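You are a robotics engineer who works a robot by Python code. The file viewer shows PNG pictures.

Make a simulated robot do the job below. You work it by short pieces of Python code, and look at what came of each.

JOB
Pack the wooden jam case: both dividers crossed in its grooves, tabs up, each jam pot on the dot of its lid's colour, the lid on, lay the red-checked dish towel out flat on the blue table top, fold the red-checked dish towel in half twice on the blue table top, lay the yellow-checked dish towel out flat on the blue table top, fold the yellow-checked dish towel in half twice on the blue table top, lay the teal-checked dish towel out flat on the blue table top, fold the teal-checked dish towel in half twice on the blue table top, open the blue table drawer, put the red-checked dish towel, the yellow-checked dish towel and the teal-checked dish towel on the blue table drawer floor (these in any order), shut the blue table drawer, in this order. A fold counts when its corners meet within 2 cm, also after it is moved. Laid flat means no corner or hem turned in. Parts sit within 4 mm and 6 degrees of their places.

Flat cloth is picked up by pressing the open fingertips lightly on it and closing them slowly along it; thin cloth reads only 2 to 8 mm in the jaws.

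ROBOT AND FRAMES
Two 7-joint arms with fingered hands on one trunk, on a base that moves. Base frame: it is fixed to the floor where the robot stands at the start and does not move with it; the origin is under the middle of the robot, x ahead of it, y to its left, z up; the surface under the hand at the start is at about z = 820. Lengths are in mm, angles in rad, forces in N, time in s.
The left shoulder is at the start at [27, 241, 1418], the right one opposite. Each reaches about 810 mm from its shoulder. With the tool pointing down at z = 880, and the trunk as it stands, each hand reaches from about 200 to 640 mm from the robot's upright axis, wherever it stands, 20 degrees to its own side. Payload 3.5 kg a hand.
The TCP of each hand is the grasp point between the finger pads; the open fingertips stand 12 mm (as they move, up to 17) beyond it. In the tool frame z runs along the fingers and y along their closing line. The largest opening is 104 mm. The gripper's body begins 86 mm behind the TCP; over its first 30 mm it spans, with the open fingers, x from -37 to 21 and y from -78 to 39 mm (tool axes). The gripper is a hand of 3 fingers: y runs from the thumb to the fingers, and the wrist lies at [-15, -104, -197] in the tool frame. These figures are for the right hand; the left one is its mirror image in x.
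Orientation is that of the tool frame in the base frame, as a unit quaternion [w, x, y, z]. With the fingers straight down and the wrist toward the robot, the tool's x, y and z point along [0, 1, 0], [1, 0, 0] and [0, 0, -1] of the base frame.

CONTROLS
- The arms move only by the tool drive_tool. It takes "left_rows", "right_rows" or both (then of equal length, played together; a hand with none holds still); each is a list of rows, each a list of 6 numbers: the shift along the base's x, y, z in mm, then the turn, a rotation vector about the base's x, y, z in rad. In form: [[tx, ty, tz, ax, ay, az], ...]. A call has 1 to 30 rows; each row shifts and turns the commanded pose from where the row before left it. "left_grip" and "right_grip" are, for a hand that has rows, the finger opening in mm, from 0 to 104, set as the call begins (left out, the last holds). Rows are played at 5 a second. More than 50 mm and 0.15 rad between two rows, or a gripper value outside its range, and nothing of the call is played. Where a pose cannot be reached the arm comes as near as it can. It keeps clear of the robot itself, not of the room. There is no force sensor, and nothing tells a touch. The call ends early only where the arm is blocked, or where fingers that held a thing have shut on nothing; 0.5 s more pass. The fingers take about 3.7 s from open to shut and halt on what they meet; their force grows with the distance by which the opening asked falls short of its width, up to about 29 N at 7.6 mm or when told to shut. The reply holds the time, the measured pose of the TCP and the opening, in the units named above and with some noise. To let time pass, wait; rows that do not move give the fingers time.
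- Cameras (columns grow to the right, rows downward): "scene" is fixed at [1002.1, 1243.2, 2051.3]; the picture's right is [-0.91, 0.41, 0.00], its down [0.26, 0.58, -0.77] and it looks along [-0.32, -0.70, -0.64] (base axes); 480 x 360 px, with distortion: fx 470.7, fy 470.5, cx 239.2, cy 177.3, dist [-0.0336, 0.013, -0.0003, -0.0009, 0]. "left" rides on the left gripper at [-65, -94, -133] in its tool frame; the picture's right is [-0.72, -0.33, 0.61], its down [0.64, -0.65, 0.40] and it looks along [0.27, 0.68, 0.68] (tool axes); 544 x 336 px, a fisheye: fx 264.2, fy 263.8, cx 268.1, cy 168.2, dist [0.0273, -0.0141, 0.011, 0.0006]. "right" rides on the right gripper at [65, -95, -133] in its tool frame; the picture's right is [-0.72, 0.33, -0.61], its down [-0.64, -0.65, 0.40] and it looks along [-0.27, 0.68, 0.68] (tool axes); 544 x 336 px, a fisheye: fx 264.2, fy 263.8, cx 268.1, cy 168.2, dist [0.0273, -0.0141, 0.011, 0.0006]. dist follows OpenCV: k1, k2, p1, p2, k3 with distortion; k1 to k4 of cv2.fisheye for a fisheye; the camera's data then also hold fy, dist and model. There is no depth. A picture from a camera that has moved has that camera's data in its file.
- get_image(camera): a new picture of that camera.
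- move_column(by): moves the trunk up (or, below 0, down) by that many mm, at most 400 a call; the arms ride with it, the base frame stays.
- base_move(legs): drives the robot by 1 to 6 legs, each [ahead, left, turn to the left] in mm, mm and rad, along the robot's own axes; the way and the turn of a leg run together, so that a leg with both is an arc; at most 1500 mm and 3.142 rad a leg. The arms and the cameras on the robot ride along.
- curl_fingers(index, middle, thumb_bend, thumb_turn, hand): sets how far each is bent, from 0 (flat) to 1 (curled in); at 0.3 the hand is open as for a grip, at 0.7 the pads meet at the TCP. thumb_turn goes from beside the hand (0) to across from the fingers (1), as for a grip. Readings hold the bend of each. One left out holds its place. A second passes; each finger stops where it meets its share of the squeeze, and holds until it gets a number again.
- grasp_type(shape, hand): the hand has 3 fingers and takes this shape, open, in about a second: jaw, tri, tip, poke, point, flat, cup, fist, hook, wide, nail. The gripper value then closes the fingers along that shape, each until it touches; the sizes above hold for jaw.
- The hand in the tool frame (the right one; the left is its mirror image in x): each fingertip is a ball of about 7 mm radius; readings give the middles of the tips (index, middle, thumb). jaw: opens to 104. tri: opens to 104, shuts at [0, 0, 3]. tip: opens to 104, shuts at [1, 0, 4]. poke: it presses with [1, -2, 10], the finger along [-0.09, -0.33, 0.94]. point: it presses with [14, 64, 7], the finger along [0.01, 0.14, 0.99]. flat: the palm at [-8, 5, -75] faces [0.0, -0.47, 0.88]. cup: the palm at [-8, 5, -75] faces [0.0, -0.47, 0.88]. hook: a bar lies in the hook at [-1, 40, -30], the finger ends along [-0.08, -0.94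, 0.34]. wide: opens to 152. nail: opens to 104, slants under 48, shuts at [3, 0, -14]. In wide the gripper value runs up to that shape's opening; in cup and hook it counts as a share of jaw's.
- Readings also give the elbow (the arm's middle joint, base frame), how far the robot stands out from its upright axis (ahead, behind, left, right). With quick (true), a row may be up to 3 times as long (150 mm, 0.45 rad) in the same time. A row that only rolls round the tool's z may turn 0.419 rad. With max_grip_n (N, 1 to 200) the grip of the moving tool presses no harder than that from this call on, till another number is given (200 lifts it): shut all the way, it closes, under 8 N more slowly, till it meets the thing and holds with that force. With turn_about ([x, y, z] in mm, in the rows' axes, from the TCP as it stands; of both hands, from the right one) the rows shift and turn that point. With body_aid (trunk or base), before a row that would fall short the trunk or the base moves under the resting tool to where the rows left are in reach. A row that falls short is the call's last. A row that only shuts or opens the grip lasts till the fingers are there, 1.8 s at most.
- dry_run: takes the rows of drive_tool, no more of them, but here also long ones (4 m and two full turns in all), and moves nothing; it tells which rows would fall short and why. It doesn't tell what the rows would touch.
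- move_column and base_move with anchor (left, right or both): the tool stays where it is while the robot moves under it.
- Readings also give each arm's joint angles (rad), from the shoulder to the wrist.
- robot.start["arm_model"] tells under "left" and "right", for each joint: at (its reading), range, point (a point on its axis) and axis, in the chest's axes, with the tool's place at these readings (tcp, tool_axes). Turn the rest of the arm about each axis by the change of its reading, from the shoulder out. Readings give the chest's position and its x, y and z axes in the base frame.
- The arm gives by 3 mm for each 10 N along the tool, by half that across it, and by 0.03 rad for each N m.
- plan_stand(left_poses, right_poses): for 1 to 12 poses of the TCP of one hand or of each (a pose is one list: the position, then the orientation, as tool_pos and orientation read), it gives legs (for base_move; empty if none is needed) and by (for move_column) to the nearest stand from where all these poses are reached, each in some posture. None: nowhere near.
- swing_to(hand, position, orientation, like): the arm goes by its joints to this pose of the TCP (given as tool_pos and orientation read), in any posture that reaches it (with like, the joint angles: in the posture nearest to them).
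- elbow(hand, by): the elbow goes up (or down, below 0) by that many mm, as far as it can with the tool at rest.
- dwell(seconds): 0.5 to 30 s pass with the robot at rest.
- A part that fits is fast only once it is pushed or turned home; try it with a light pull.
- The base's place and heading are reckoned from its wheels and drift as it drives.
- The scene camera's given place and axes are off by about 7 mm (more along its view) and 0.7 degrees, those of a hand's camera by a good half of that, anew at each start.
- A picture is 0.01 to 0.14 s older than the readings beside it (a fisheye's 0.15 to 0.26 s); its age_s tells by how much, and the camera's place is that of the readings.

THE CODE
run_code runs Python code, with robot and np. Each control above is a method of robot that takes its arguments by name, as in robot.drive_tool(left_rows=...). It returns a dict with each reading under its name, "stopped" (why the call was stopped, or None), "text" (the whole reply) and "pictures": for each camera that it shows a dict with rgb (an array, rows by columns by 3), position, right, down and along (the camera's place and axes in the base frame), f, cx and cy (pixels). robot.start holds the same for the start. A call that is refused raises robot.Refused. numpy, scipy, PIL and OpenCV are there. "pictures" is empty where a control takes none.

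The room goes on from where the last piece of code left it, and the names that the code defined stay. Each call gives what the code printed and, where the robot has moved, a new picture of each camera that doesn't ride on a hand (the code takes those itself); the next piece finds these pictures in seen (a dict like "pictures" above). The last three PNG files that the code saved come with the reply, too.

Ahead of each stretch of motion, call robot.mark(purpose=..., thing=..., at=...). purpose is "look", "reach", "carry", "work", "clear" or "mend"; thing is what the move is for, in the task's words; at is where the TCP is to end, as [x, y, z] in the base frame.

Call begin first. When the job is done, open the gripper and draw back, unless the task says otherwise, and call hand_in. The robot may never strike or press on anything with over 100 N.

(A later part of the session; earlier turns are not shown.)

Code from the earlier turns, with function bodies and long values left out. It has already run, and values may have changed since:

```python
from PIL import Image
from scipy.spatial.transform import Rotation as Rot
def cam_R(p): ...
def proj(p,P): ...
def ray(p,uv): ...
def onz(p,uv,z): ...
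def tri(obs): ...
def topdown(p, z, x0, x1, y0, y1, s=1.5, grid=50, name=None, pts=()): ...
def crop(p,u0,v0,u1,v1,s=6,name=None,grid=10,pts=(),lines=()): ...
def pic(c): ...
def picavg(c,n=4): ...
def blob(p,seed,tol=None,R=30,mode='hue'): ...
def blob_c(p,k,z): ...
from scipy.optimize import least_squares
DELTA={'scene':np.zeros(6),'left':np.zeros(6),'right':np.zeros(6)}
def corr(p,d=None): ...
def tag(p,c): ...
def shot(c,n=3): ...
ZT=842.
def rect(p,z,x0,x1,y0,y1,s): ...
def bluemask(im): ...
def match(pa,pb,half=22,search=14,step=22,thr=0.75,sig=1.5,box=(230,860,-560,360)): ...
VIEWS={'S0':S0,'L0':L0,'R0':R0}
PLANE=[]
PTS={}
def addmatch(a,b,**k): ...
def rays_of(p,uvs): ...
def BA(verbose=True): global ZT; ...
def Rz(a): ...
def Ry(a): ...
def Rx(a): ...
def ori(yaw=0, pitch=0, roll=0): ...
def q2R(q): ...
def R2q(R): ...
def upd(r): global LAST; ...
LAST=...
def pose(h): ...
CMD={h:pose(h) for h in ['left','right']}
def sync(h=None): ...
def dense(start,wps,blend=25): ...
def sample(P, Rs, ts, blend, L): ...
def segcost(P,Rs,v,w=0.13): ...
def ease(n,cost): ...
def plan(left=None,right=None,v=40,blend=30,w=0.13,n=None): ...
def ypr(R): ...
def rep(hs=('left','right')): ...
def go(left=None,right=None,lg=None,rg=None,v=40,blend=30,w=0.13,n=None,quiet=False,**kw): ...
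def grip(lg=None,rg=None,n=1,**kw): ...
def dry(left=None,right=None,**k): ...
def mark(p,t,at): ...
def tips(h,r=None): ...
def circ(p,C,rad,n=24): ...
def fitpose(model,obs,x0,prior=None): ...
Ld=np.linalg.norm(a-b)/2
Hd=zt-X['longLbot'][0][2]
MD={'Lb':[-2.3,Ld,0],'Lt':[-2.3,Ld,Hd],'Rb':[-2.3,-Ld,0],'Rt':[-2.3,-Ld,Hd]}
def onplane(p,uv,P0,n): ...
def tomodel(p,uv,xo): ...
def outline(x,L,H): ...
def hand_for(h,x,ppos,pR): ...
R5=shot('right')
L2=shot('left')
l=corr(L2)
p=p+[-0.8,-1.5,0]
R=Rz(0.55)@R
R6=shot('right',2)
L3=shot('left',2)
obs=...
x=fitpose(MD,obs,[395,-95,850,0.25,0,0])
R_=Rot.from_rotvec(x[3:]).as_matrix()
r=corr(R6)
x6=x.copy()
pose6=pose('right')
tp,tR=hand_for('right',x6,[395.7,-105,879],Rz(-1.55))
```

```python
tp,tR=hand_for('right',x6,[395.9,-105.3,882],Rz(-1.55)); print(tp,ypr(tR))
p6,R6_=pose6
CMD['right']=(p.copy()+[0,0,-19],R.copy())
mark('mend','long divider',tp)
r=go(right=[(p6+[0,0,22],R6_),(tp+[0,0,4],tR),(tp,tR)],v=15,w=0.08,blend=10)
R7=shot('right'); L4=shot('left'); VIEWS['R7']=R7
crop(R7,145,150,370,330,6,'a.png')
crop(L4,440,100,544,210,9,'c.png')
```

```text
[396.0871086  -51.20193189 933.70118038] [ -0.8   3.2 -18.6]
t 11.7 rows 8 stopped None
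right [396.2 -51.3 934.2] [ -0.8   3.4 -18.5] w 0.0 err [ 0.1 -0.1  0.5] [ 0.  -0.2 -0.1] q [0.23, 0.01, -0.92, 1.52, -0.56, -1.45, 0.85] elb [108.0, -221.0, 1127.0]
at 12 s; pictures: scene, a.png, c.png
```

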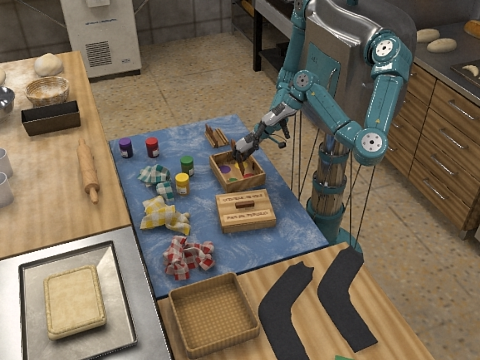

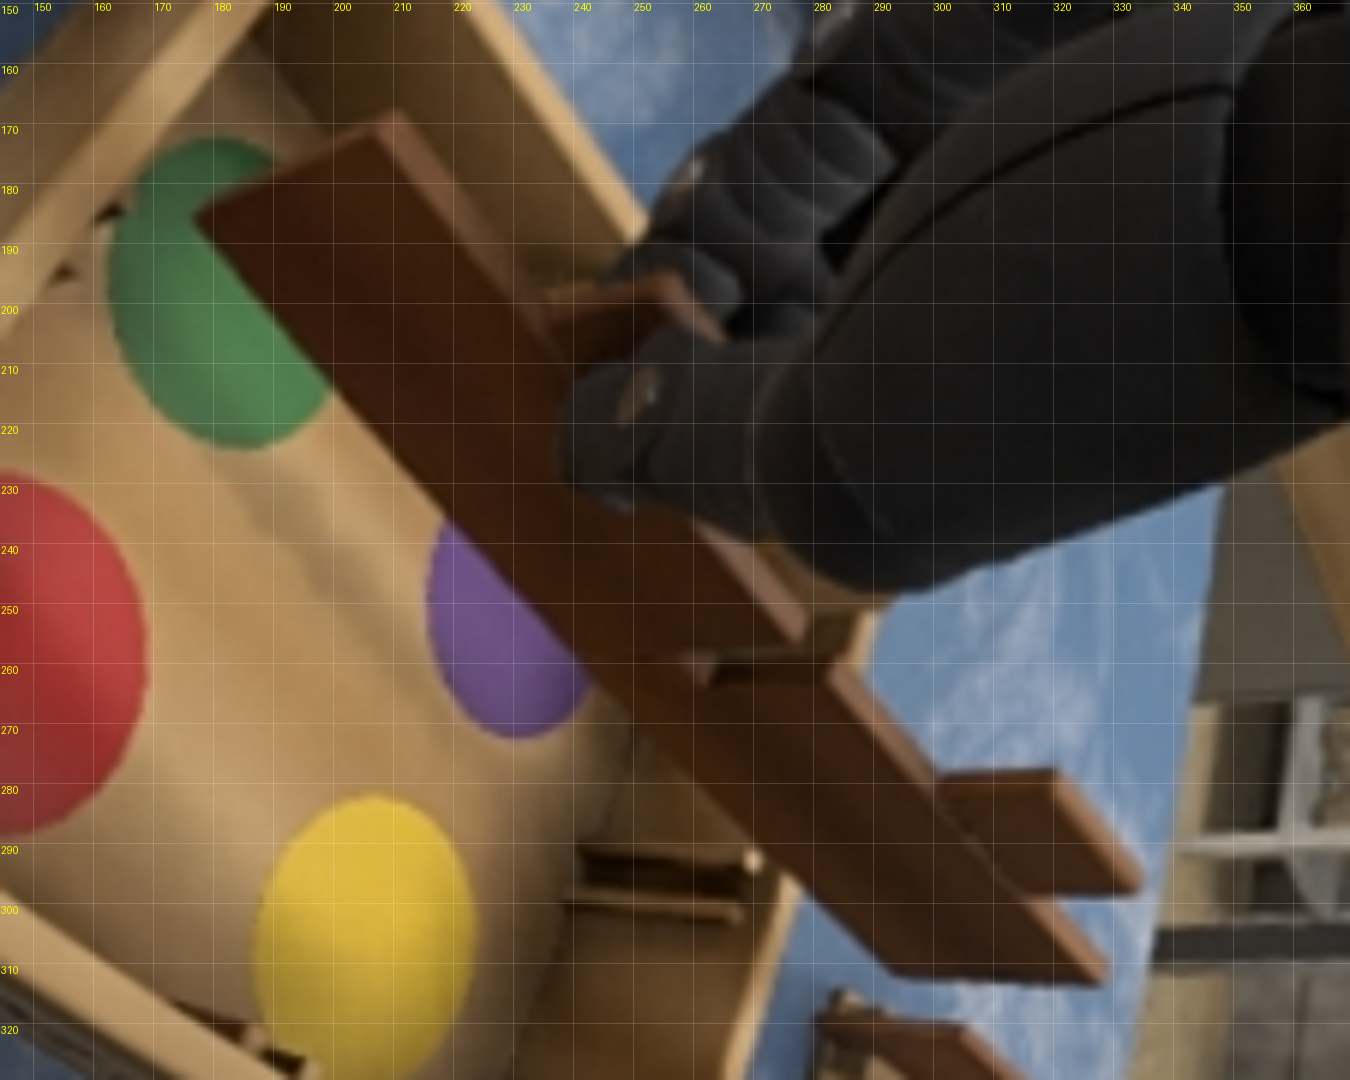

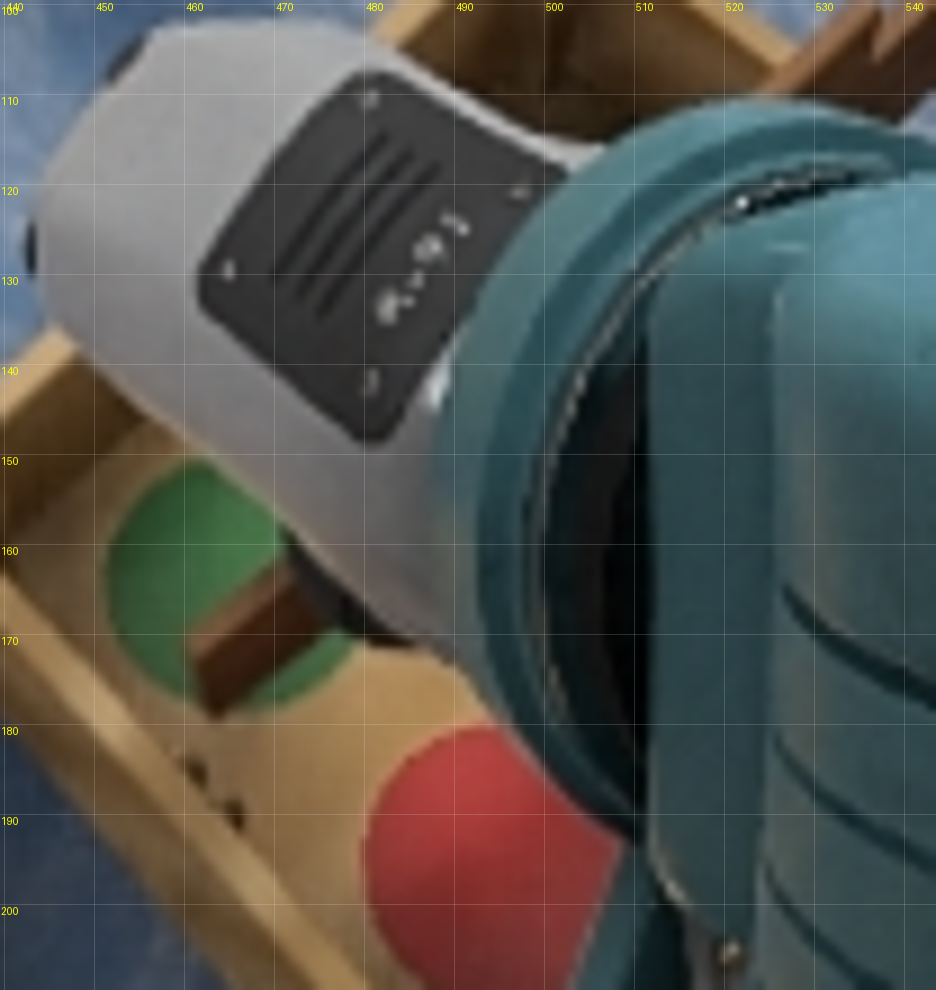

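```python
print(addmatch('R7','R4'),addmatch('R7','L0'),addmatch('R7','R0'),addmatch('R5','R0'),addmatch('R5','L0'))
crop(R7,130,160,200,215,14,'a.png')
crop(R7,230,270,345,325,10,'b.png')
Image.fromarray(R7['rgb']).resize((1632,1008),Image.BICUBIC).save('c.png')
```

```text
9 12 9 12 29
at 12 s; pictures: a.png, b.png, c.png
```

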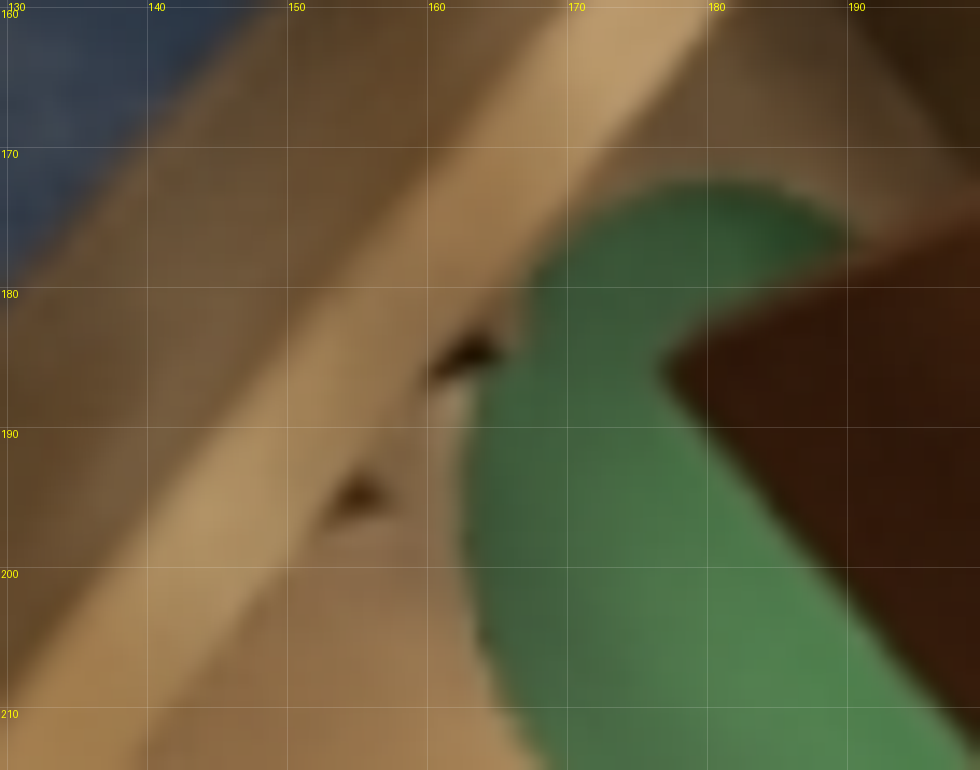

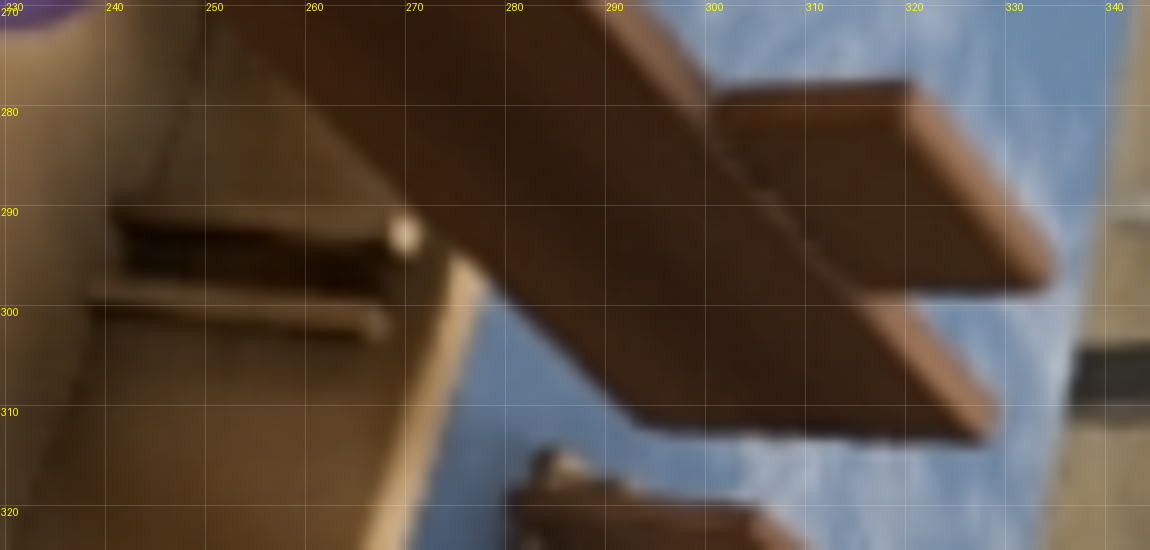

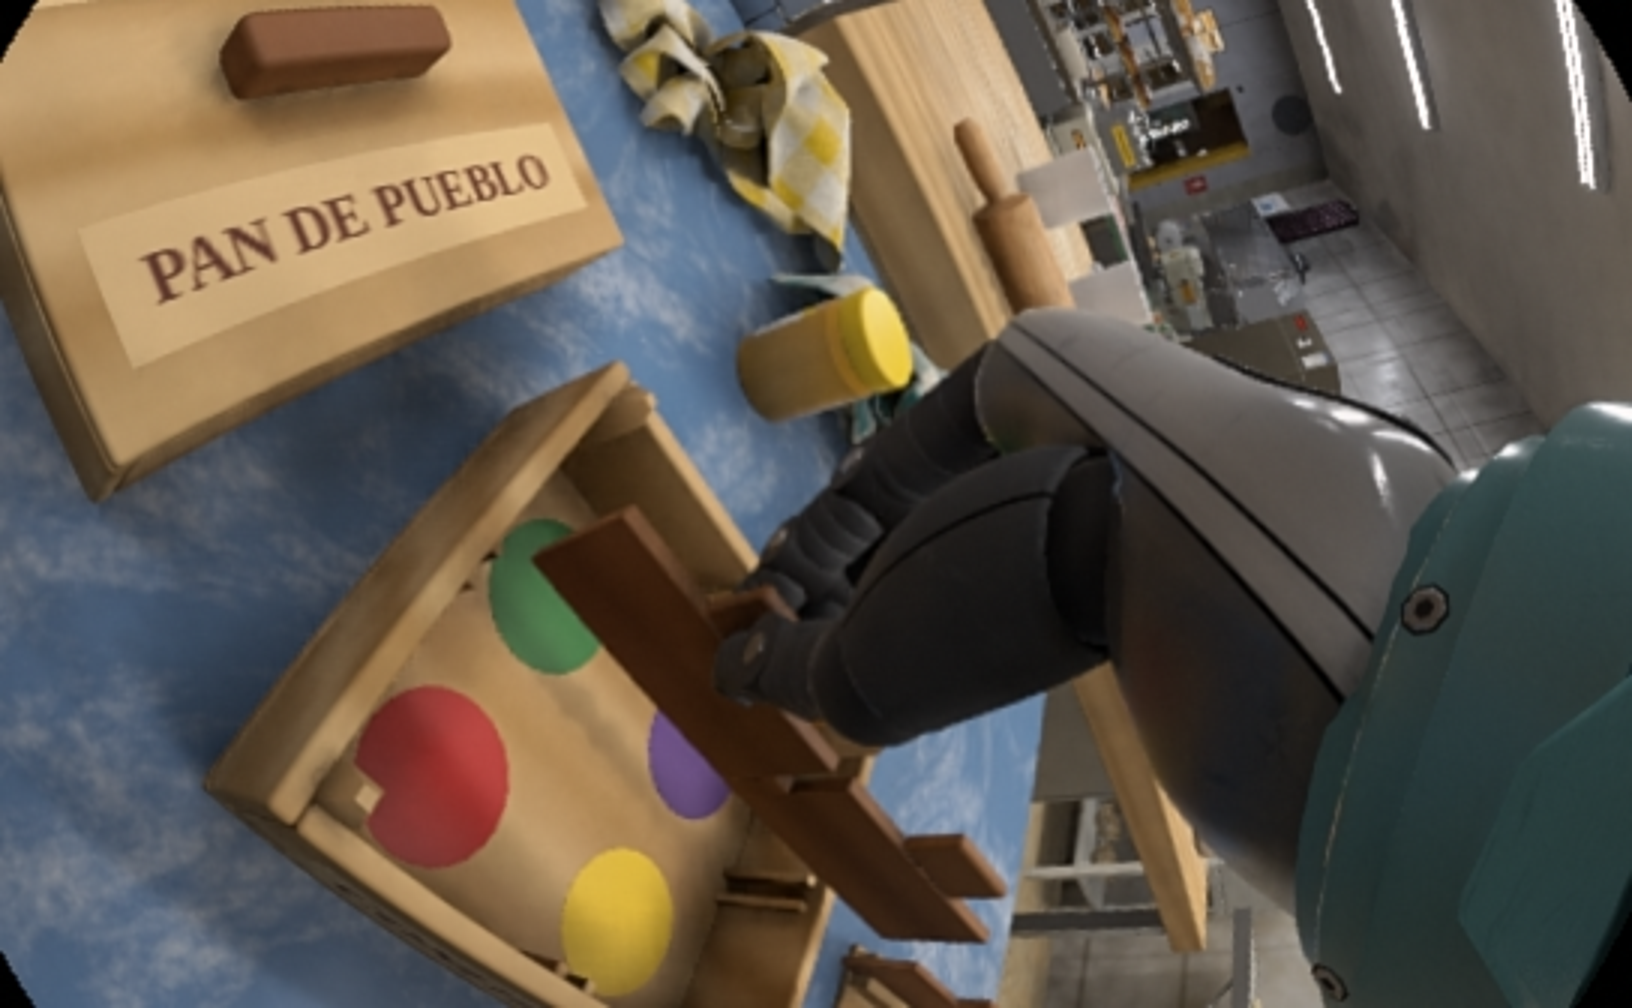

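```python
import inspect
TIPOBS=[('right',(6.6,26.9,3.2),(260.8,180)),('right',(-11.3,30.1,4.6),(277,192)),('right',(5.7,22.3,4.1),(257,187.7)),('right',(-11.1,22.1,4.1),(273.7,200.7))]
pR,RR=pose('right'); MOUNT={}
for h,v in (('right',R7),('left',L4)):
    p_,R_=pose(h); MOUNT[h]=dict(v); MOUNT[h]['pos_raw']=R_.T@(v['pos_raw']-p_); MOUNT[h]['R_raw']=v['R_raw']@R_
    print(MOUNT[h]['pos_raw'],MOUNT[h]['R_raw'].round(3))
def BA(verbose=True,show=None):
    global ZT
    cams=['scene','left','right']
    cr=lambda v,uv: VIEWS[v]['R_raw']@ray(corr(VIEWS[v],np.zeros(6)),uv)
    vn=list(VIEWS); idx={v:i for i,v in enumerate(vn)}
    ia=np.array([idx[q[0]] for q in PLANE]); ib=np.array([idx[q[2]] for q in PLANE])
    ra=np.array([cr(q[0],q[1]) for q in PLANE]); rb=np.array([cr(q[2],q[3]) for q in PLANE])
    fs=np.array([VIEWS[v]['f'] for v in vn])
    pp={n:(np.array([idx[v] for v,uv in o]),np.array([cr(v,uv) for v,uv in o])) for n,o in PTS.items() if len(o)>1}
    nv=len(vn)
    def poses(x):
        Rs=[];Os=[]
        for i,v in enumerate(vn):
            p=VIEWS[v]; d=x[6*cams.index(p['cam']):][:6]
            e=x[19+6*i:25+6*i] if p['cam']!='scene' else np.zeros(6)
            Rs.append(Rot.from_rotvec(d[3:]+e[3:]).as_matrix()@p['R_raw']); Os.append(p['pos_raw']+p['R_raw'].T@d[:3]+e[:3])
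        return np.array(Rs),np.array(Os)
    def res(x,ret=False):
        Rs,Os=poses(x); z=x[18]
        va=np.einsum('nji,nj->ni',Rs[ia],ra); Pa=Os[ia]+va*((z-Os[ia,2])/va[:,2])[:,None]
        vb=np.einsum('nji,nj->ni',Rs[ib],rb); Pb=Os[ib]+vb*((z-Os[ib,2])/vb[:,2])[:,None]
        sg=np.hypot(np.linalg.norm(Pa-Os[ia],axis=1)/fs[ia],np.linalg.norm(Pb-Os[ib],axis=1)/fs[ib])*0.5
        r=[((Pa-Pb)[:,:2]/sg[:,None]).ravel()]; X={}
        for n,(ii,rr) in pp.items():
            v=np.einsum('nji,nj->ni',Rs[ii],rr); M=np.eye(3)[None]-v[:,:,None]*v[:,None,:]
            w=fs[ii]/np.linalg.norm(Os[ii]-[400,-100,860],axis=1)
            P=np.linalg.solve((M*w[:,None,None]**2).sum(0),np.einsum('nij,nj->i',M*w[:,None,None]**2,Os[ii]))
            e=np.einsum('nij,nj->ni',M,P-Os[ii])/np.linalg.norm(P-Os[ii],axis=1)[:,None]*fs[ii][:,None]
            r.append(e.ravel()/0.4); X[n]=(P.round(1),np.linalg.norm(e,axis=1).round(1))
        te=[proj(corr(MOUNT[h],x[6*cams.index(h):][:6]),t)-uv for h,t,uv in TIPOBS]
        if ret: return X,r[0],te,Rs,Os
        r=np.concatenate(r); r=np.sign(r)*np.sqrt(2*4*(np.sqrt(1+r*r/4)-1))
        pri=np.concatenate([x[:3]/[5,5,9],x[3:6]/0.009,x[6:9]/2.5,x[9:12]/0.005,x[12:15]/2.5,x[15:18]/0.005,(x[19:].reshape(-1,6)/[.6,.6,.6,.0012,.0012,.0012]).ravel()]+[e/1.2 for e in te])
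        return np.concatenate([r,pri])
    x0=np.concatenate([DELTA[c] for c in cams]+[[ZT],np.zeros(6*nv)])
    s=least_squares(res,x0,x_scale=np.concatenate([[1,1,1,.002,.002,.002]*3,[1],[1,1,1,.002,.002,.002]*nv]))
    C=np.linalg.inv(s.jac.T@s.jac); sd=np.sqrt(np.diag(C))
    for i,c in enumerate(cams):
        DELTA[c]=s.x[6*i:6*i+6]
        if verbose: print(c,DELTA[c][:3].round(1),np.degrees(DELTA[c][3:]).round(2),'sd',sd[6*i:6*i+3].round(1),np.degrees(sd[6*i+3:6*i+6]).round(2))
    ZT=s.x[18]; X,r0,te,Rs,Os=res(s.x,True)
    for i,v in enumerate(vn):
        q=dict(VIEWS[v]); q['position']=Os[i]; q['right'],q['down'],q['along']=Rs[i]; ADJ[v]=q
    if verbose:
        print('ZT',round(ZT,1),sd[18].round(1),'plane rms',np.sqrt(np.mean(r0**2)).round(2),len(PLANE),'tips',np.round(te,1).tolist())
        print({v:s.x[19+6*i:22+6*i].round(1).tolist() for i,v in enumerate(vn)})
        for n in X:
            if show is None or any(n.startswith(k) for k in show): print(n,*X[n])
    return X
ADJ={}
PTS['ribRf'].append(('R7',(270,292.7)))
PTS['ribRn']=[('L0',(534.6,119.2)),('R0',(129.6,245.5)),('R4',(306,303.3)),('R5',(309.5,309.5)),('R7',(267,302))]
PTS['ribLn'].append(('R5',(171.8,207)))
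X=BA()
```

```text
[  63.89550547  -94.17375696 -132.92331579] [[-0.718  0.326 -0.615]
 [-0.641 -0.653  0.403]
 [-0.27   0.684  0.678]]
[ -65.53269341  -94.58576053 -133.8       ] [[-0.719 -0.328  0.613]
 [ 0.642 -0.651  0.405]
 [ 0.266  0.685  0.678]]
scene [  1.5   4.3 -19.6] [ 0.46 -0.31 -0.14] sd [4.  3.7 5. ] [0.11 0.12 0.14]
left [-3.9  2.7  5.6] [ 0.13 -0.13 -0.29] sd [1.3 1.2 1.5] [0.13 0.12 0.11]
right [ 2.5  2.8 -3.6] [ 0.19 -0.22  0.37] sd [0.5 0.5 1.5] [0.09 0.09 0.08]
ZT 818.1 1.2 plane rms 0.66 325 tips [[-1.4, 0.5], [-0.4, 1.0], [0.4, -1.7], [-0.1, -0.5]]
{'S0': [0.0, -0.0, 0.0], 'L0': [0.2, 0.3, -0.1], 'R0': [0.2, 0.0, -0.7], 'R1': [0.6, 0.1, -0.7], 'R2': [-0.8, -0.1, 1.2], 'R4': [-0.5, -0.9, 0.3], 'R5': [0.4, -0.6, -0.4], 'R7': [-0.1, 0.9, 0.4]}
dot_green [435.2 -55.3 826.4] [0.1 0.1 0.1]
dot_red [359.2 -53.2 826.6] [0.1 0.1 0.1]
dot_purple [ 432.4 -145.4  826.6] [0.1 0.1 0.5 0.1]
dot_yellow [ 357.3 -143.5  825.8] [0.  0.1]
cFL [481.   -4.2 874.6] [0.4 0.2 0.5 0.2]
cFR [ 475.6 -199.4  873. ] [0.3 0.4 0.4 0.1]
cNR [ 310.8 -195.3  873.8] [0.4 0.6 0.2]
cNL [3.152e+02 3.000e-01 8.757e+02] [0.3 0.3 0.2]
lidFR [538.7  20.1 858. ] [0.3 0.4 0.1]
lidFL [579.  179.8 860. ] [0.5 0.2 0.2]
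lidNL [388.3 227.2 859.9] [0.1 0.2]
lidNR [347.9  66.9 860.2] [0.1 0.3 0.1]
ribFl [468.8 -95.7 868. ] [0.1 0.1 0.1]
ribFr [ 468.1 -107.1  868.1] [0.1 0.1 0.1]
ribRf [ 399.1 -186.5  868.2] [0.1 0.3 0.3 0.1]
ribRn [ 387.5 -186.2  867.9] [0.4 0.1 0.5 0.6 0.4]
ribLn [392.6 -11.5 866.9] [0.3 0.3 0.5 0.2 0.9]
ribLf [404.2 -11.9 867.8] [0.2 0.2]
ribNl [324.3 -91.9 867.8] [0.3 0.3 0.3]
ribNr [ 324.1 -103.5  867.5] [0.4 0.4]
longLbot [ 350.2 -278.5  823.4] [0.  0.1 0. ]
longLtop [ 350.2 -278.4  864.1] [0.1 0.1 0.1]
shortLbot [ 399.3 -294.   825.1] [0.  0.1 0.1]
shorttabL [ 399.2 -350.5  883.9] [0.3 0.4]
shortLtop [ 398.9 -294.   865.6] [0.1 0.1]
tab1L [ 349.  -307.1  884.8] [0.2 0.2]
at 12 s; pictures: none, as the robot has not moved
```

```python
def fitpose(model,obs,x0,prior=None):
    def f(x):
        R=Rot.from_rotvec(x[3:]).as_matrix()
        r=[proj(p,x[:3]+R@np.array(model[n],float))-uv for p,n,uv in obs]
        r=np.concatenate(r)/0.4
        if prior is not None: r=np.r_[r,(x-x0)/prior]
        return r
    s=least_squares(f,np.array(x0,float),x_scale=[1,1,1,.01,.01,.01]); print('res',(s.fun[:2*len(obs)]*0.4).round(1).tolist()); print('pos',s.x[:3].round(1),'rot deg',np.degrees(s.x[3:]).round(2),'sd',(np.sqrt(np.diag(np.linalg.inv(s.jac.T@s.jac)))*[1,1,1,57,57,57]).round(1)); return s.x
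r=ADJ['R1']; zt=X['longLtop'][0][2]
a=onz(r,(157.8,216.5),zt); b=onz(r,(284,306.8),zt); Ld=np.linalg.norm(a-b)/2; Hd=zt-X['longLbot'][0][2]; print(Ld,Hd)
MD={'Lb':[-2.3,Ld,0],'Lt':[-2.3,Ld,Hd],'Rb':[-2.3,-Ld,0],'Rt':[-2.3,-Ld,Hd]}
xr=fitpose(MD,[(r,'Lb',(147.8,225.8)),(r,'Lt',(157.8,216.5)),(r,'Rb',(263,307)),(r,'Rt',(284,306.8))],[350,-370,823,0,0,0]); Rr=Rot.from_rotvec(xr[3:]).as_matrix()
MD.update(slotR=[-2.3,-4,Hd],slotL=[-2.3,4,Hd],t2L=[-1.7,-30.5,Hd+19.5],t2R=[-1.7,-59.5,Hd+19.5],t1L=[-1.7,59.5,Hd+19.5])
r=ADJ['R7']; l=corr(L4)
obs=[(r,'Lb',(176.3,186)),(r,'Lt',(206.3,172)),(r,'Rb',(293.5,312.5)),(r,'Rt',(327.5,314)),(r,'slotR',(282.3,262.5)),(r,'slotL',(277,256.5)),(r,'t2L',(319.5,282)),(r,'t2R',(333.5,299)),(l,'Lb',(463.7,179.3)),(l,'Lt',(461.5,172.3))]
x=fitpose(MD,obs,[395,-102,885,0,0,0]); R_=Rot.from_rotvec(x[3:]).as_matrix()
print('ends',(x[:3]+R_@[0,Ld,0]).round(1),(x[:3]+R_@[0,-Ld,0]).round(1),'pinch',(x[:3]+R_@[0,50,53]).round(1), tips('right').mean(0))
print('grooves',(X['ribLn'][0]+X['ribLf'][0])/2,(X['ribRn'][0]+X['ribRf'][0])/2)
x7=x.copy()
```

```text
88.85389779299575 40.700000000000045
res [-0.0, -0.1, 0.0, 0.1, 0.1, 0.1, -0.1, -0.1]
pos [ 350.7 -367.3  823.2] rot deg [ 0.07  0.13 -1.2 ] sd [0.6 0.5 1.4 0.6 0.7 0.3]
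res [0.3, -0.1, 0.7, -0.0, 0.5, -0.0, 0.3, 0.2, -0.2, 0.8, -0.3, 0.5, -0.8, -1.1, 0.0, -0.1, -0.4, 0.5, 0.1, 0.6]
pos [ 393.6 -105.8  889.4] rot deg [-7.88 -3.87 -7.53] sd [0.3 0.3 0.3 0.2 0.4 0.2]
ends [405.6 -18.6 877.6] [ 381.6 -193.1  901.1] pinch [397.3 -49.2 935.1] [398.21477175 -53.96979333 931.68767294]
grooves [398.4  -11.7  867.35] [ 393.3  -186.35  868.05]
at 12 s; pictures: none, as the robot has not moved
```

```python
tp,tR=hand_for('right',x7,[395.85,-99.0,880],Rz(-1.6)); print(tp,ypr(tR))
mark('mend','long divider',tp)
r=go(right=[(tp,tR)],v=10,w=0.06)
R8=shot('right'); L5=shot('left'); VIEWS['R8']=R8
crop(R8,140,150,240,230,12,'a.png')
crop(R8,260,240,360,330,11,'b.png')
crop(L5,440,140,510,210,12,'c.png')
```

```text
[396.15370959 -50.89117625 931.36179227] [  4.9  -0.2 -10.5]
t 12.9 rows 5 stopped None
right [396.1 -50.4 931.7] [  5.   -0.  -10.3] w 0.0 err [-0.1  0.5  0.3] [ 0.2 -0.2  0. ] q [0.23, 0.11, -0.87, 1.63, -0.35, -1.34, 0.77] elb [108.0, -251.0, 1126.0]
at 13 s; pictures: scene, a.png, b.png, c.png
```

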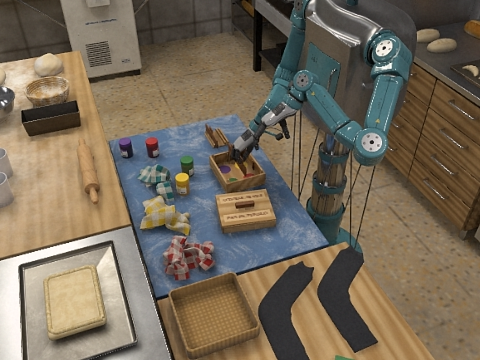

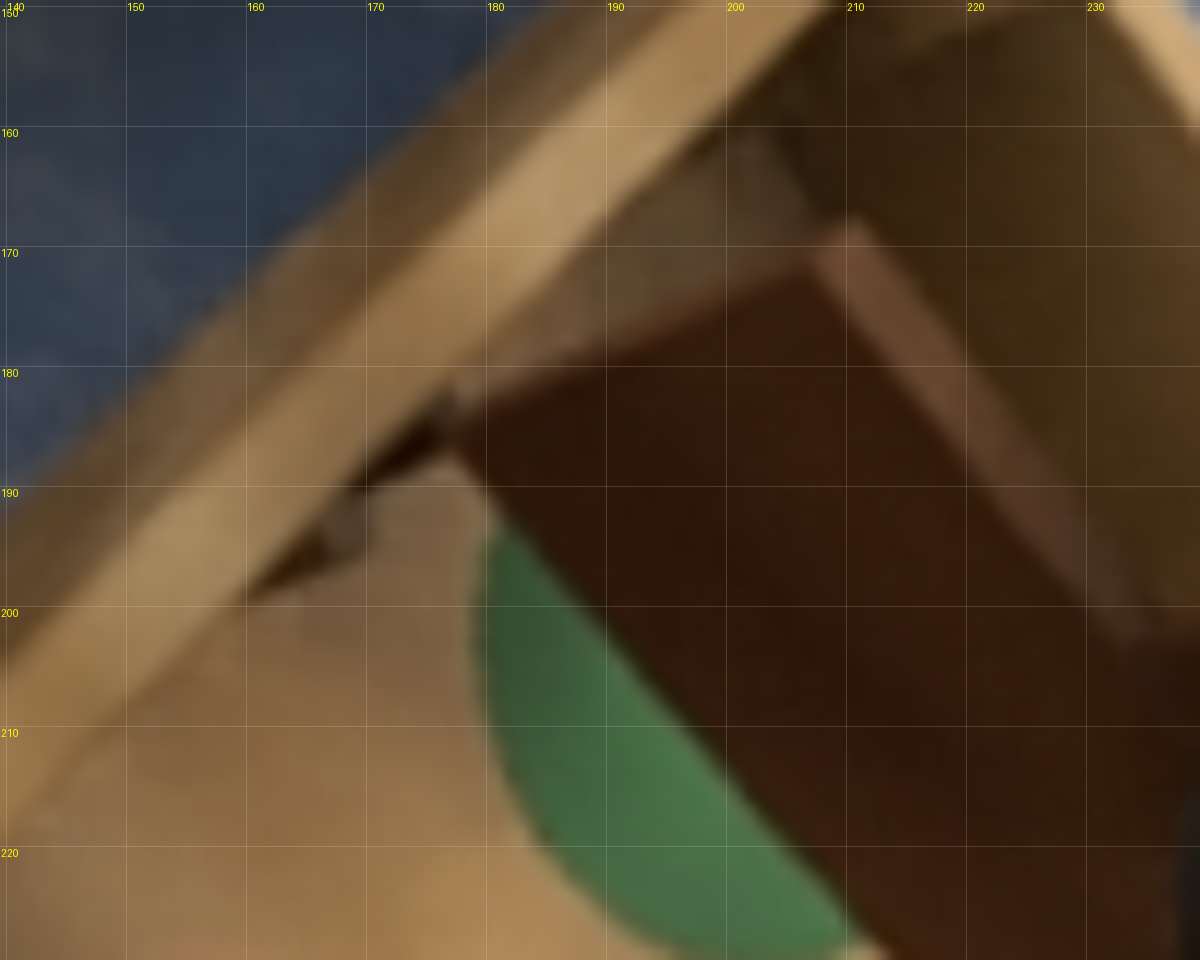

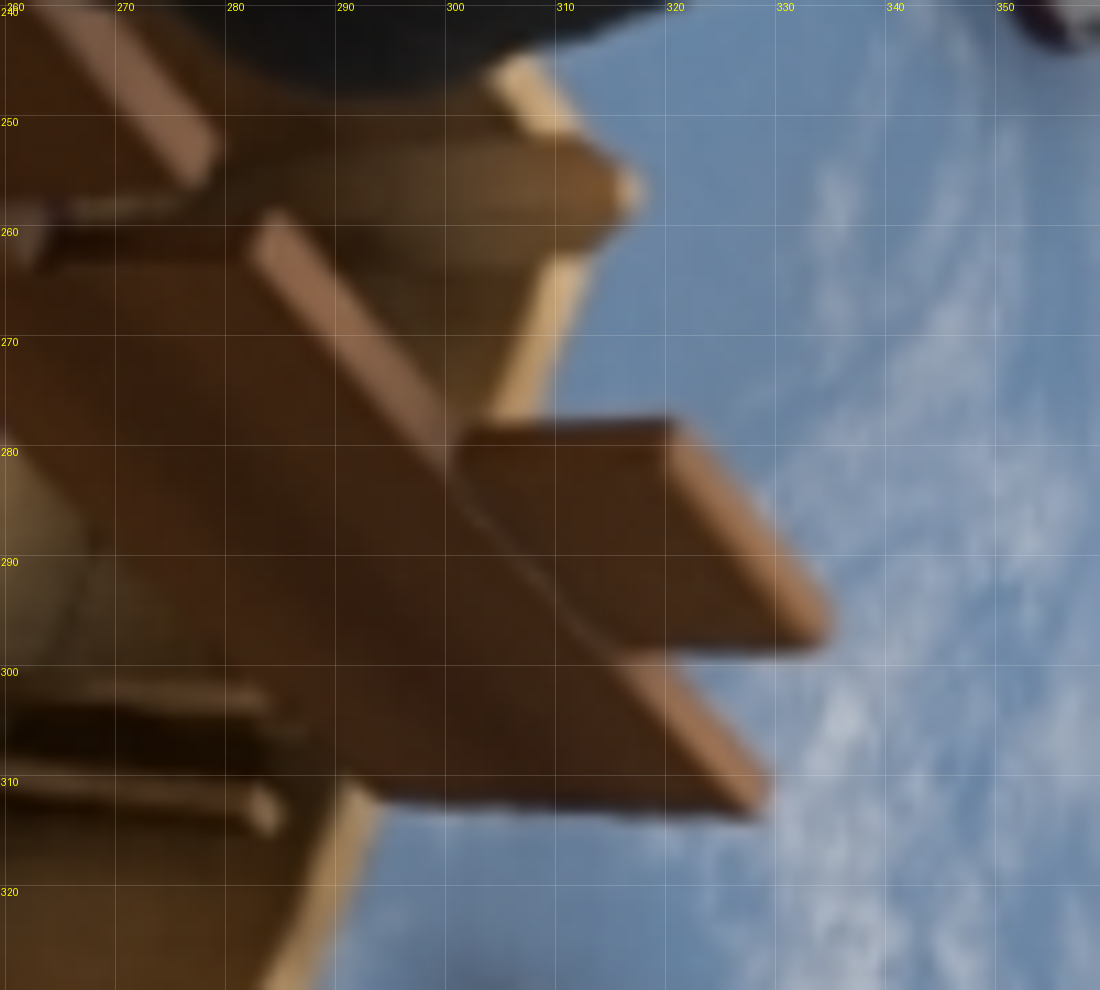

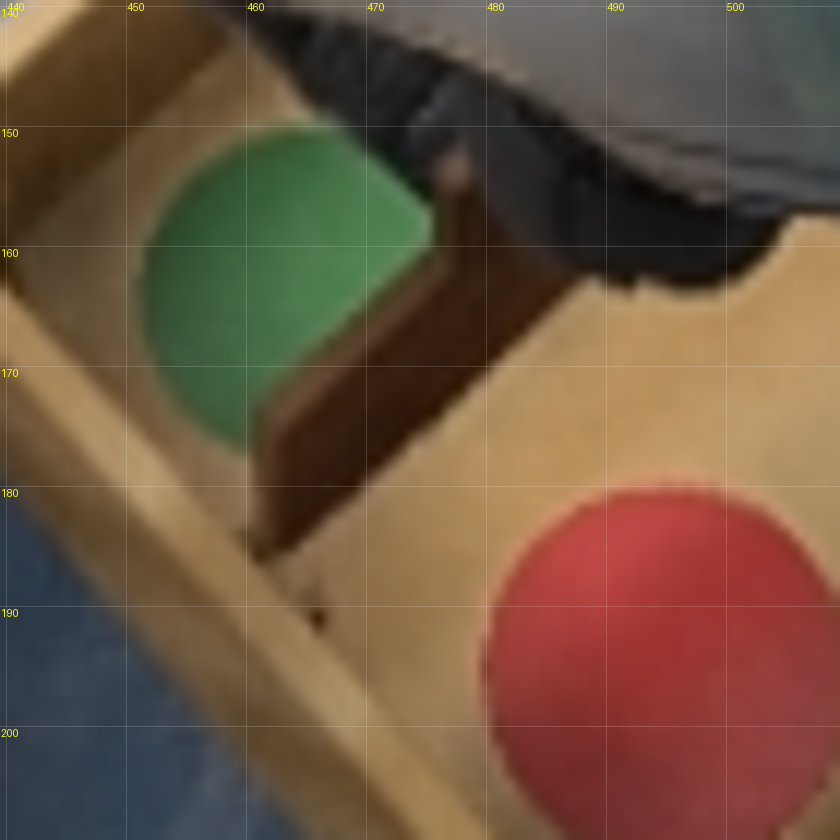

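```python
print(addmatch('R8','R4'),addmatch('R8','L0'),addmatch('R8','R0'))
PTS['ribRn'].append(('R8',(283.7,313.3))); PTS['ribLn'].append(('R8',(168.3,193.3)))
X=BA(show=['rib','c'])
r=ADJ['R8']; l=ADJ['L0']
obs=[(r,'Lb',(176.5,186)),(r,'Lt',(206.5,171.7)),(r,'Rb',(293.5,312.3)),(r,'Rt',(327.7,314)),(r,'slotR',(282.3,262.3)),(r,'slotL',(277,256.3)),(r,'t2L',(319.7,282)),(r,'t2R',(333.5,299)),(l,'Lb',(463.3,186)),(l,'Lt',(462.5,175))]
x=fitpose(MD,obs,[395,-102,885,0,0,0]); R_=Rot.from_rotvec(x[3:]).as_matrix()
print('ends',(x[:3]+R_@[0,Ld,0]).round(1),(x[:3]+R_@[0,-Ld,0]).round(1))
print('grooves',(X['ribLn'][0]+X['ribLf'][0])/2,(X['ribRn'][0]+X['ribRf'][0])/2)
for z in (872.5,874.5):
    print('left wall inner',[onz(r,q,z).round(1) for q in [(168,190),(190,167.5),(150,207.5)]],[onz(l,q,z).round(1) for q in [(460.5,185.5),(470,196)]])
    print('right wall inner',[onz(r,q,z).round(1) for q in [(290,312),(283.3,329),(304,278)]])
```

```text
24 30 9
scene [  1.8   4.6 -21. ] [ 0.46 -0.3  -0.11] sd [4.  3.7 4.9] [0.11 0.12 0.14]
left [-4.2  2.4  5.6] [ 0.2  -0.16 -0.3 ] sd [1.3 1.2 1.5] [0.13 0.12 0.11]
right [ 2.4  2.4 -3.9] [ 0.29 -0.25  0.47] sd [0.5 0.5 1.5] [0.08 0.08 0.08]
ZT 817.6 1.1 plane rms 0.65 388 tips [[-1.4, 0.5], [-0.5, 1.0], [0.3, -1.7], [-0.2, -0.5]]
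{'S0': [-0.0, -0.0, -0.0], 'L0': [0.2, 0.3, -0.1], 'R0': [0.4, 0.2, -0.8], 'R1': [0.7, 0.1, -0.5], 'R2': [-0.9, -0.1, 1.1], 'R4': [-0.4, -1.3, -0.1], 'R5': [0.5, -0.8, -0.6], 'R7': [-0.0, 1.1, 0.4], 'R8': [-0.4, 0.3, 0.5]}
cFL [480.9  -4.  874.4] [0.4 0.2 0.5 0.2]
cFR [ 475.6 -199.3  872.8] [0.3 0.4 0.4 0.1]
cNR [ 310.7 -195.2  873.7] [0.4 0.7 0.2]
cNL [3.151e+02 3.000e-01 8.754e+02] [0.3 0.2 0.2]
ribFl [468.7 -95.5 867.8] [0.1 0.1 0.1]
ribFr [ 468.1 -107.   867.9] [0.  0.1 0. ]
ribRf [ 398.9 -186.4  868.2] [0.  0.3 0.3 0.1]
ribRn [ 387.2 -186.1  868.5] [0.5 0.2 0.4 1.  0.3 1.1]
ribLn [392.2 -11.8 867.3] [0.  0.4 0.5 0.5 1.1 1.2]
ribLf [404.1 -11.7 867.5] [0.2 0.2]
ribNl [324.1 -91.8 868. ] [0.3 0.3 0.3]
ribNr [ 323.9 -103.3  867.4] [0.4 0.4]
res [0.1, -0.6, 0.5, -0.3, 0.6, 0.2, 0.2, 0.2, -0.2, 0.7, -0.3, 0.4, -0.9, -1.2, 0.1, -0.2, 0.3, -0.1, 1.2, 0.5]
pos [394.5 -99.5 881. ] rot deg [-0.19  0.1  -1.77] sd [0.3 0.3 0.3 0.2 0.4 0.2]
ends [397.2 -10.7 880.7] [ 391.7 -188.3  881.3]
grooves [398.15 -11.75 867.4 ] [ 393.05 -186.25  868.35]
left wall inner [array([391. ,  -9.7, 872.5]), array([421.3, -10.2, 872.5]), array([369.5,  -8.6, 872.5])] [array([401. ,  -9.5, 872.5]), array([378.6,  -9.3, 872.5])]
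right wall inner [array([ 391.4, -192.2,  872.5]), array([ 370.4, -192.5,  872.5]), array([ 438. , -193.9,  872.5])]
left wall inner [array([389.9,  -9.3, 874.5]), array([419.9,  -9.8, 874.5]), array([368.7,  -8.2, 874.5])] [array([400.4,  -9. , 874.5]), array([378.1,  -8.8, 874.5])]
right wall inner [array([ 390.3, -189.8,  874.5]), array([ 369.6, -190.1,  874.5]), array([ 436.4, -191.4,  874.5])]
at 13 s; pictures: none, as the robot has not moved
```

```python
a=onz(r,(168.3,193.3),867.7); b=onz(r,(283.7,313.3),867.7); print(a,b)
gl=a[0]+5.8; gr=b[0]+5.8
dx=((gl-397.2)+(gr-391.7))/2; print(gl,gr,dx)
dx=float(np.clip((dx+1.15)/2,0,1.5))
p,R=CMD['right']; p=p+[dx,-1.0,0]
mark('carry','long divider',p+[0,0,-54])
rr=robot.drive_tool(right_rows=[[dx,-1.0,-1,0,0,0],[0,0,-2,0,0,0],[0,0,-3,0,0,0],[0,0,-4,0,0,0]]); upd(rr); CMD['right']=(p+[0,0,-10],R); rep(['right'])
R9=shot('right',2); L6=shot('left',2)
crop(R9,145,150,370,330,6,'a.png')
crop(L6,440,140,510,210,12,'c.png')
```

```text
[391.82072069 -12.67411229 867.7       ] [ 387.61445233 -188.85385998  867.7       ]
397.6207206894822 393.41445233050786 1.0675865099950386
right [397.3 -52.  921.1] [  5.   -0.1 -10.4] w 0.0 err [ 0.  -0.1 -0.3] [ 0.2 -0.1  0. ] q [0.22, 0.11, -0.87, 1.59, -0.35, -1.3, 0.78] elb [107.0, -251.0, 1126.0]
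at 14 s; pictures: scene, a.png, c.png
```

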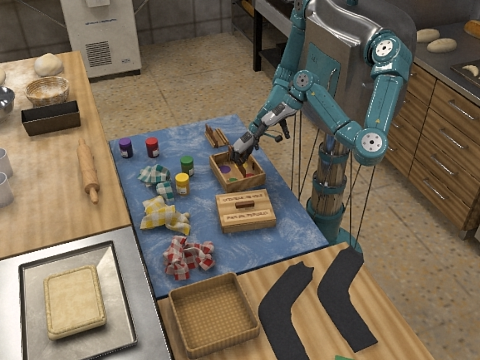

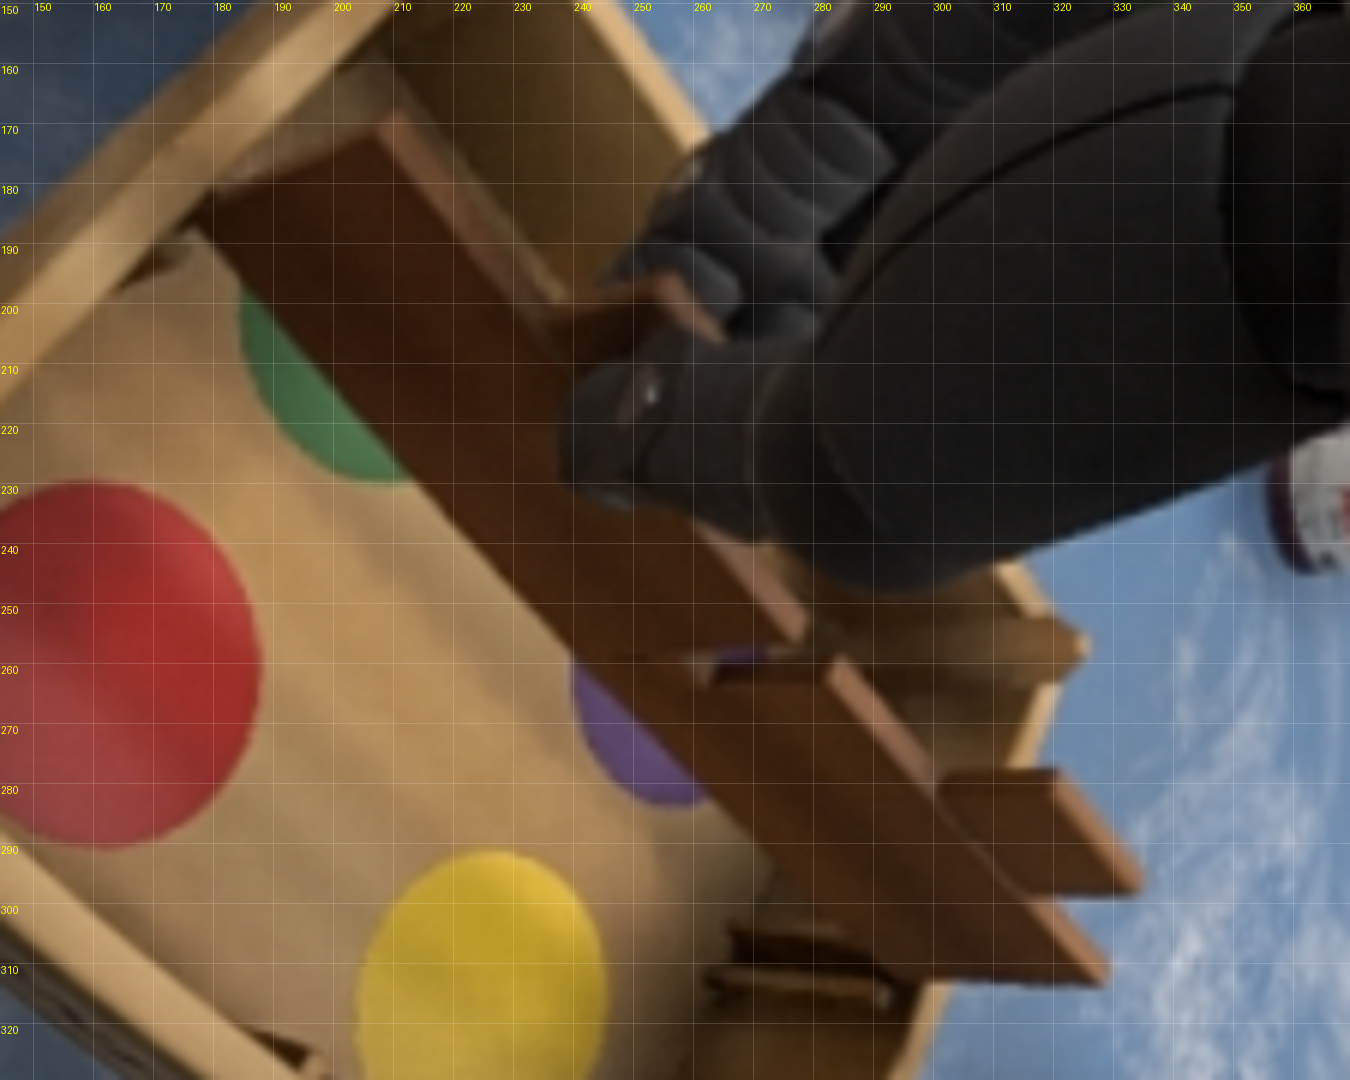

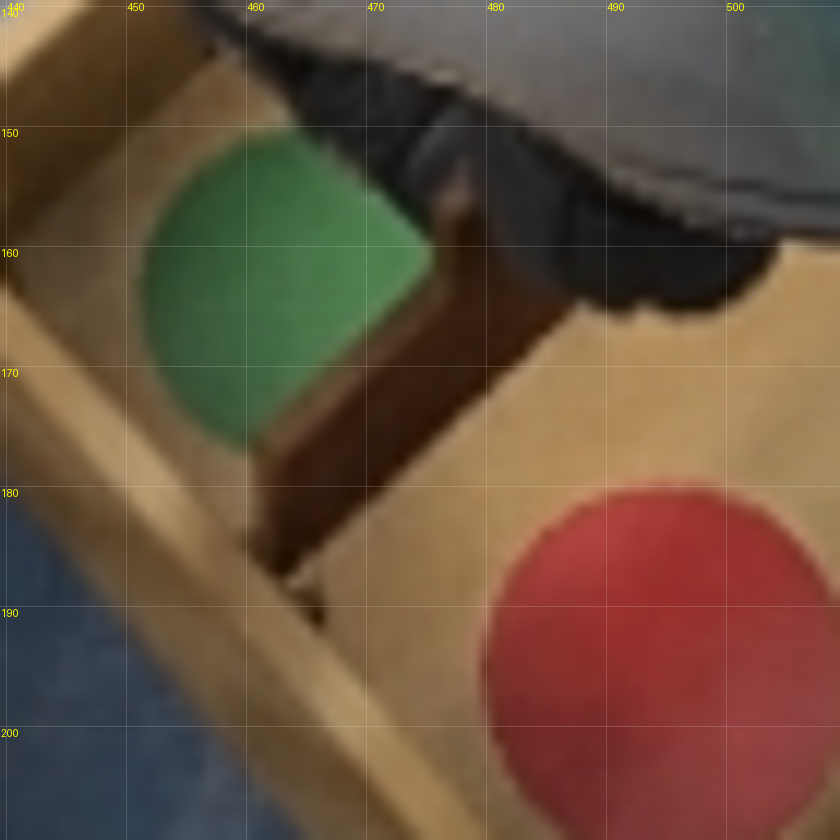

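```python
def cornerpos(p,roi):
    u0,v0,u1,v1=roi; f=p['rgb'][v0:v1,u0:u1].astype(float)
    m=(f[...,0]>f[...,2]*1.25); yy,xx=np.nonzero(m); return np.array([xx.mean()+u0,yy.mean()+v0,m.sum()]).round(1)
roi=(318,270,345,320); c0=cornerpos(R9,roi)
p,R=CMD['right']
go(right=[(p+[0,0,-9],R)],n=2)
c1=cornerpos(shot('right',1),roi); print(c0,c1)
if abs(c1[:2]-c0[:2]).max()<1.3 and abs(c1[2]/c0[2]-1)<0.15:
    go(right=[(p+[0,0,-45],R)],v=10)
R10=shot('right',2); L7=shot('left',2)
crop(R10,145,150,370,330,6,'a.png')
crop(L7,415,75,544,245,7,'c.png')
```

```text
t 15.1 rows 2 stopped None
right [397.1 -51.4 913. ] [  5.   -0.1 -10.4] w 0.0 err [-0.2  0.5  0.6] [ 0.2 -0.1  0. ] q [0.22, 0.1, -0.87, 1.56, -0.36, -1.28, 0.8] elb [106.0, -249.0, 1125.0]
[323.4 295.9 358. ] [325.3 295.1 612. ]
at 15 s; pictures: scene, a.png, c.png
```

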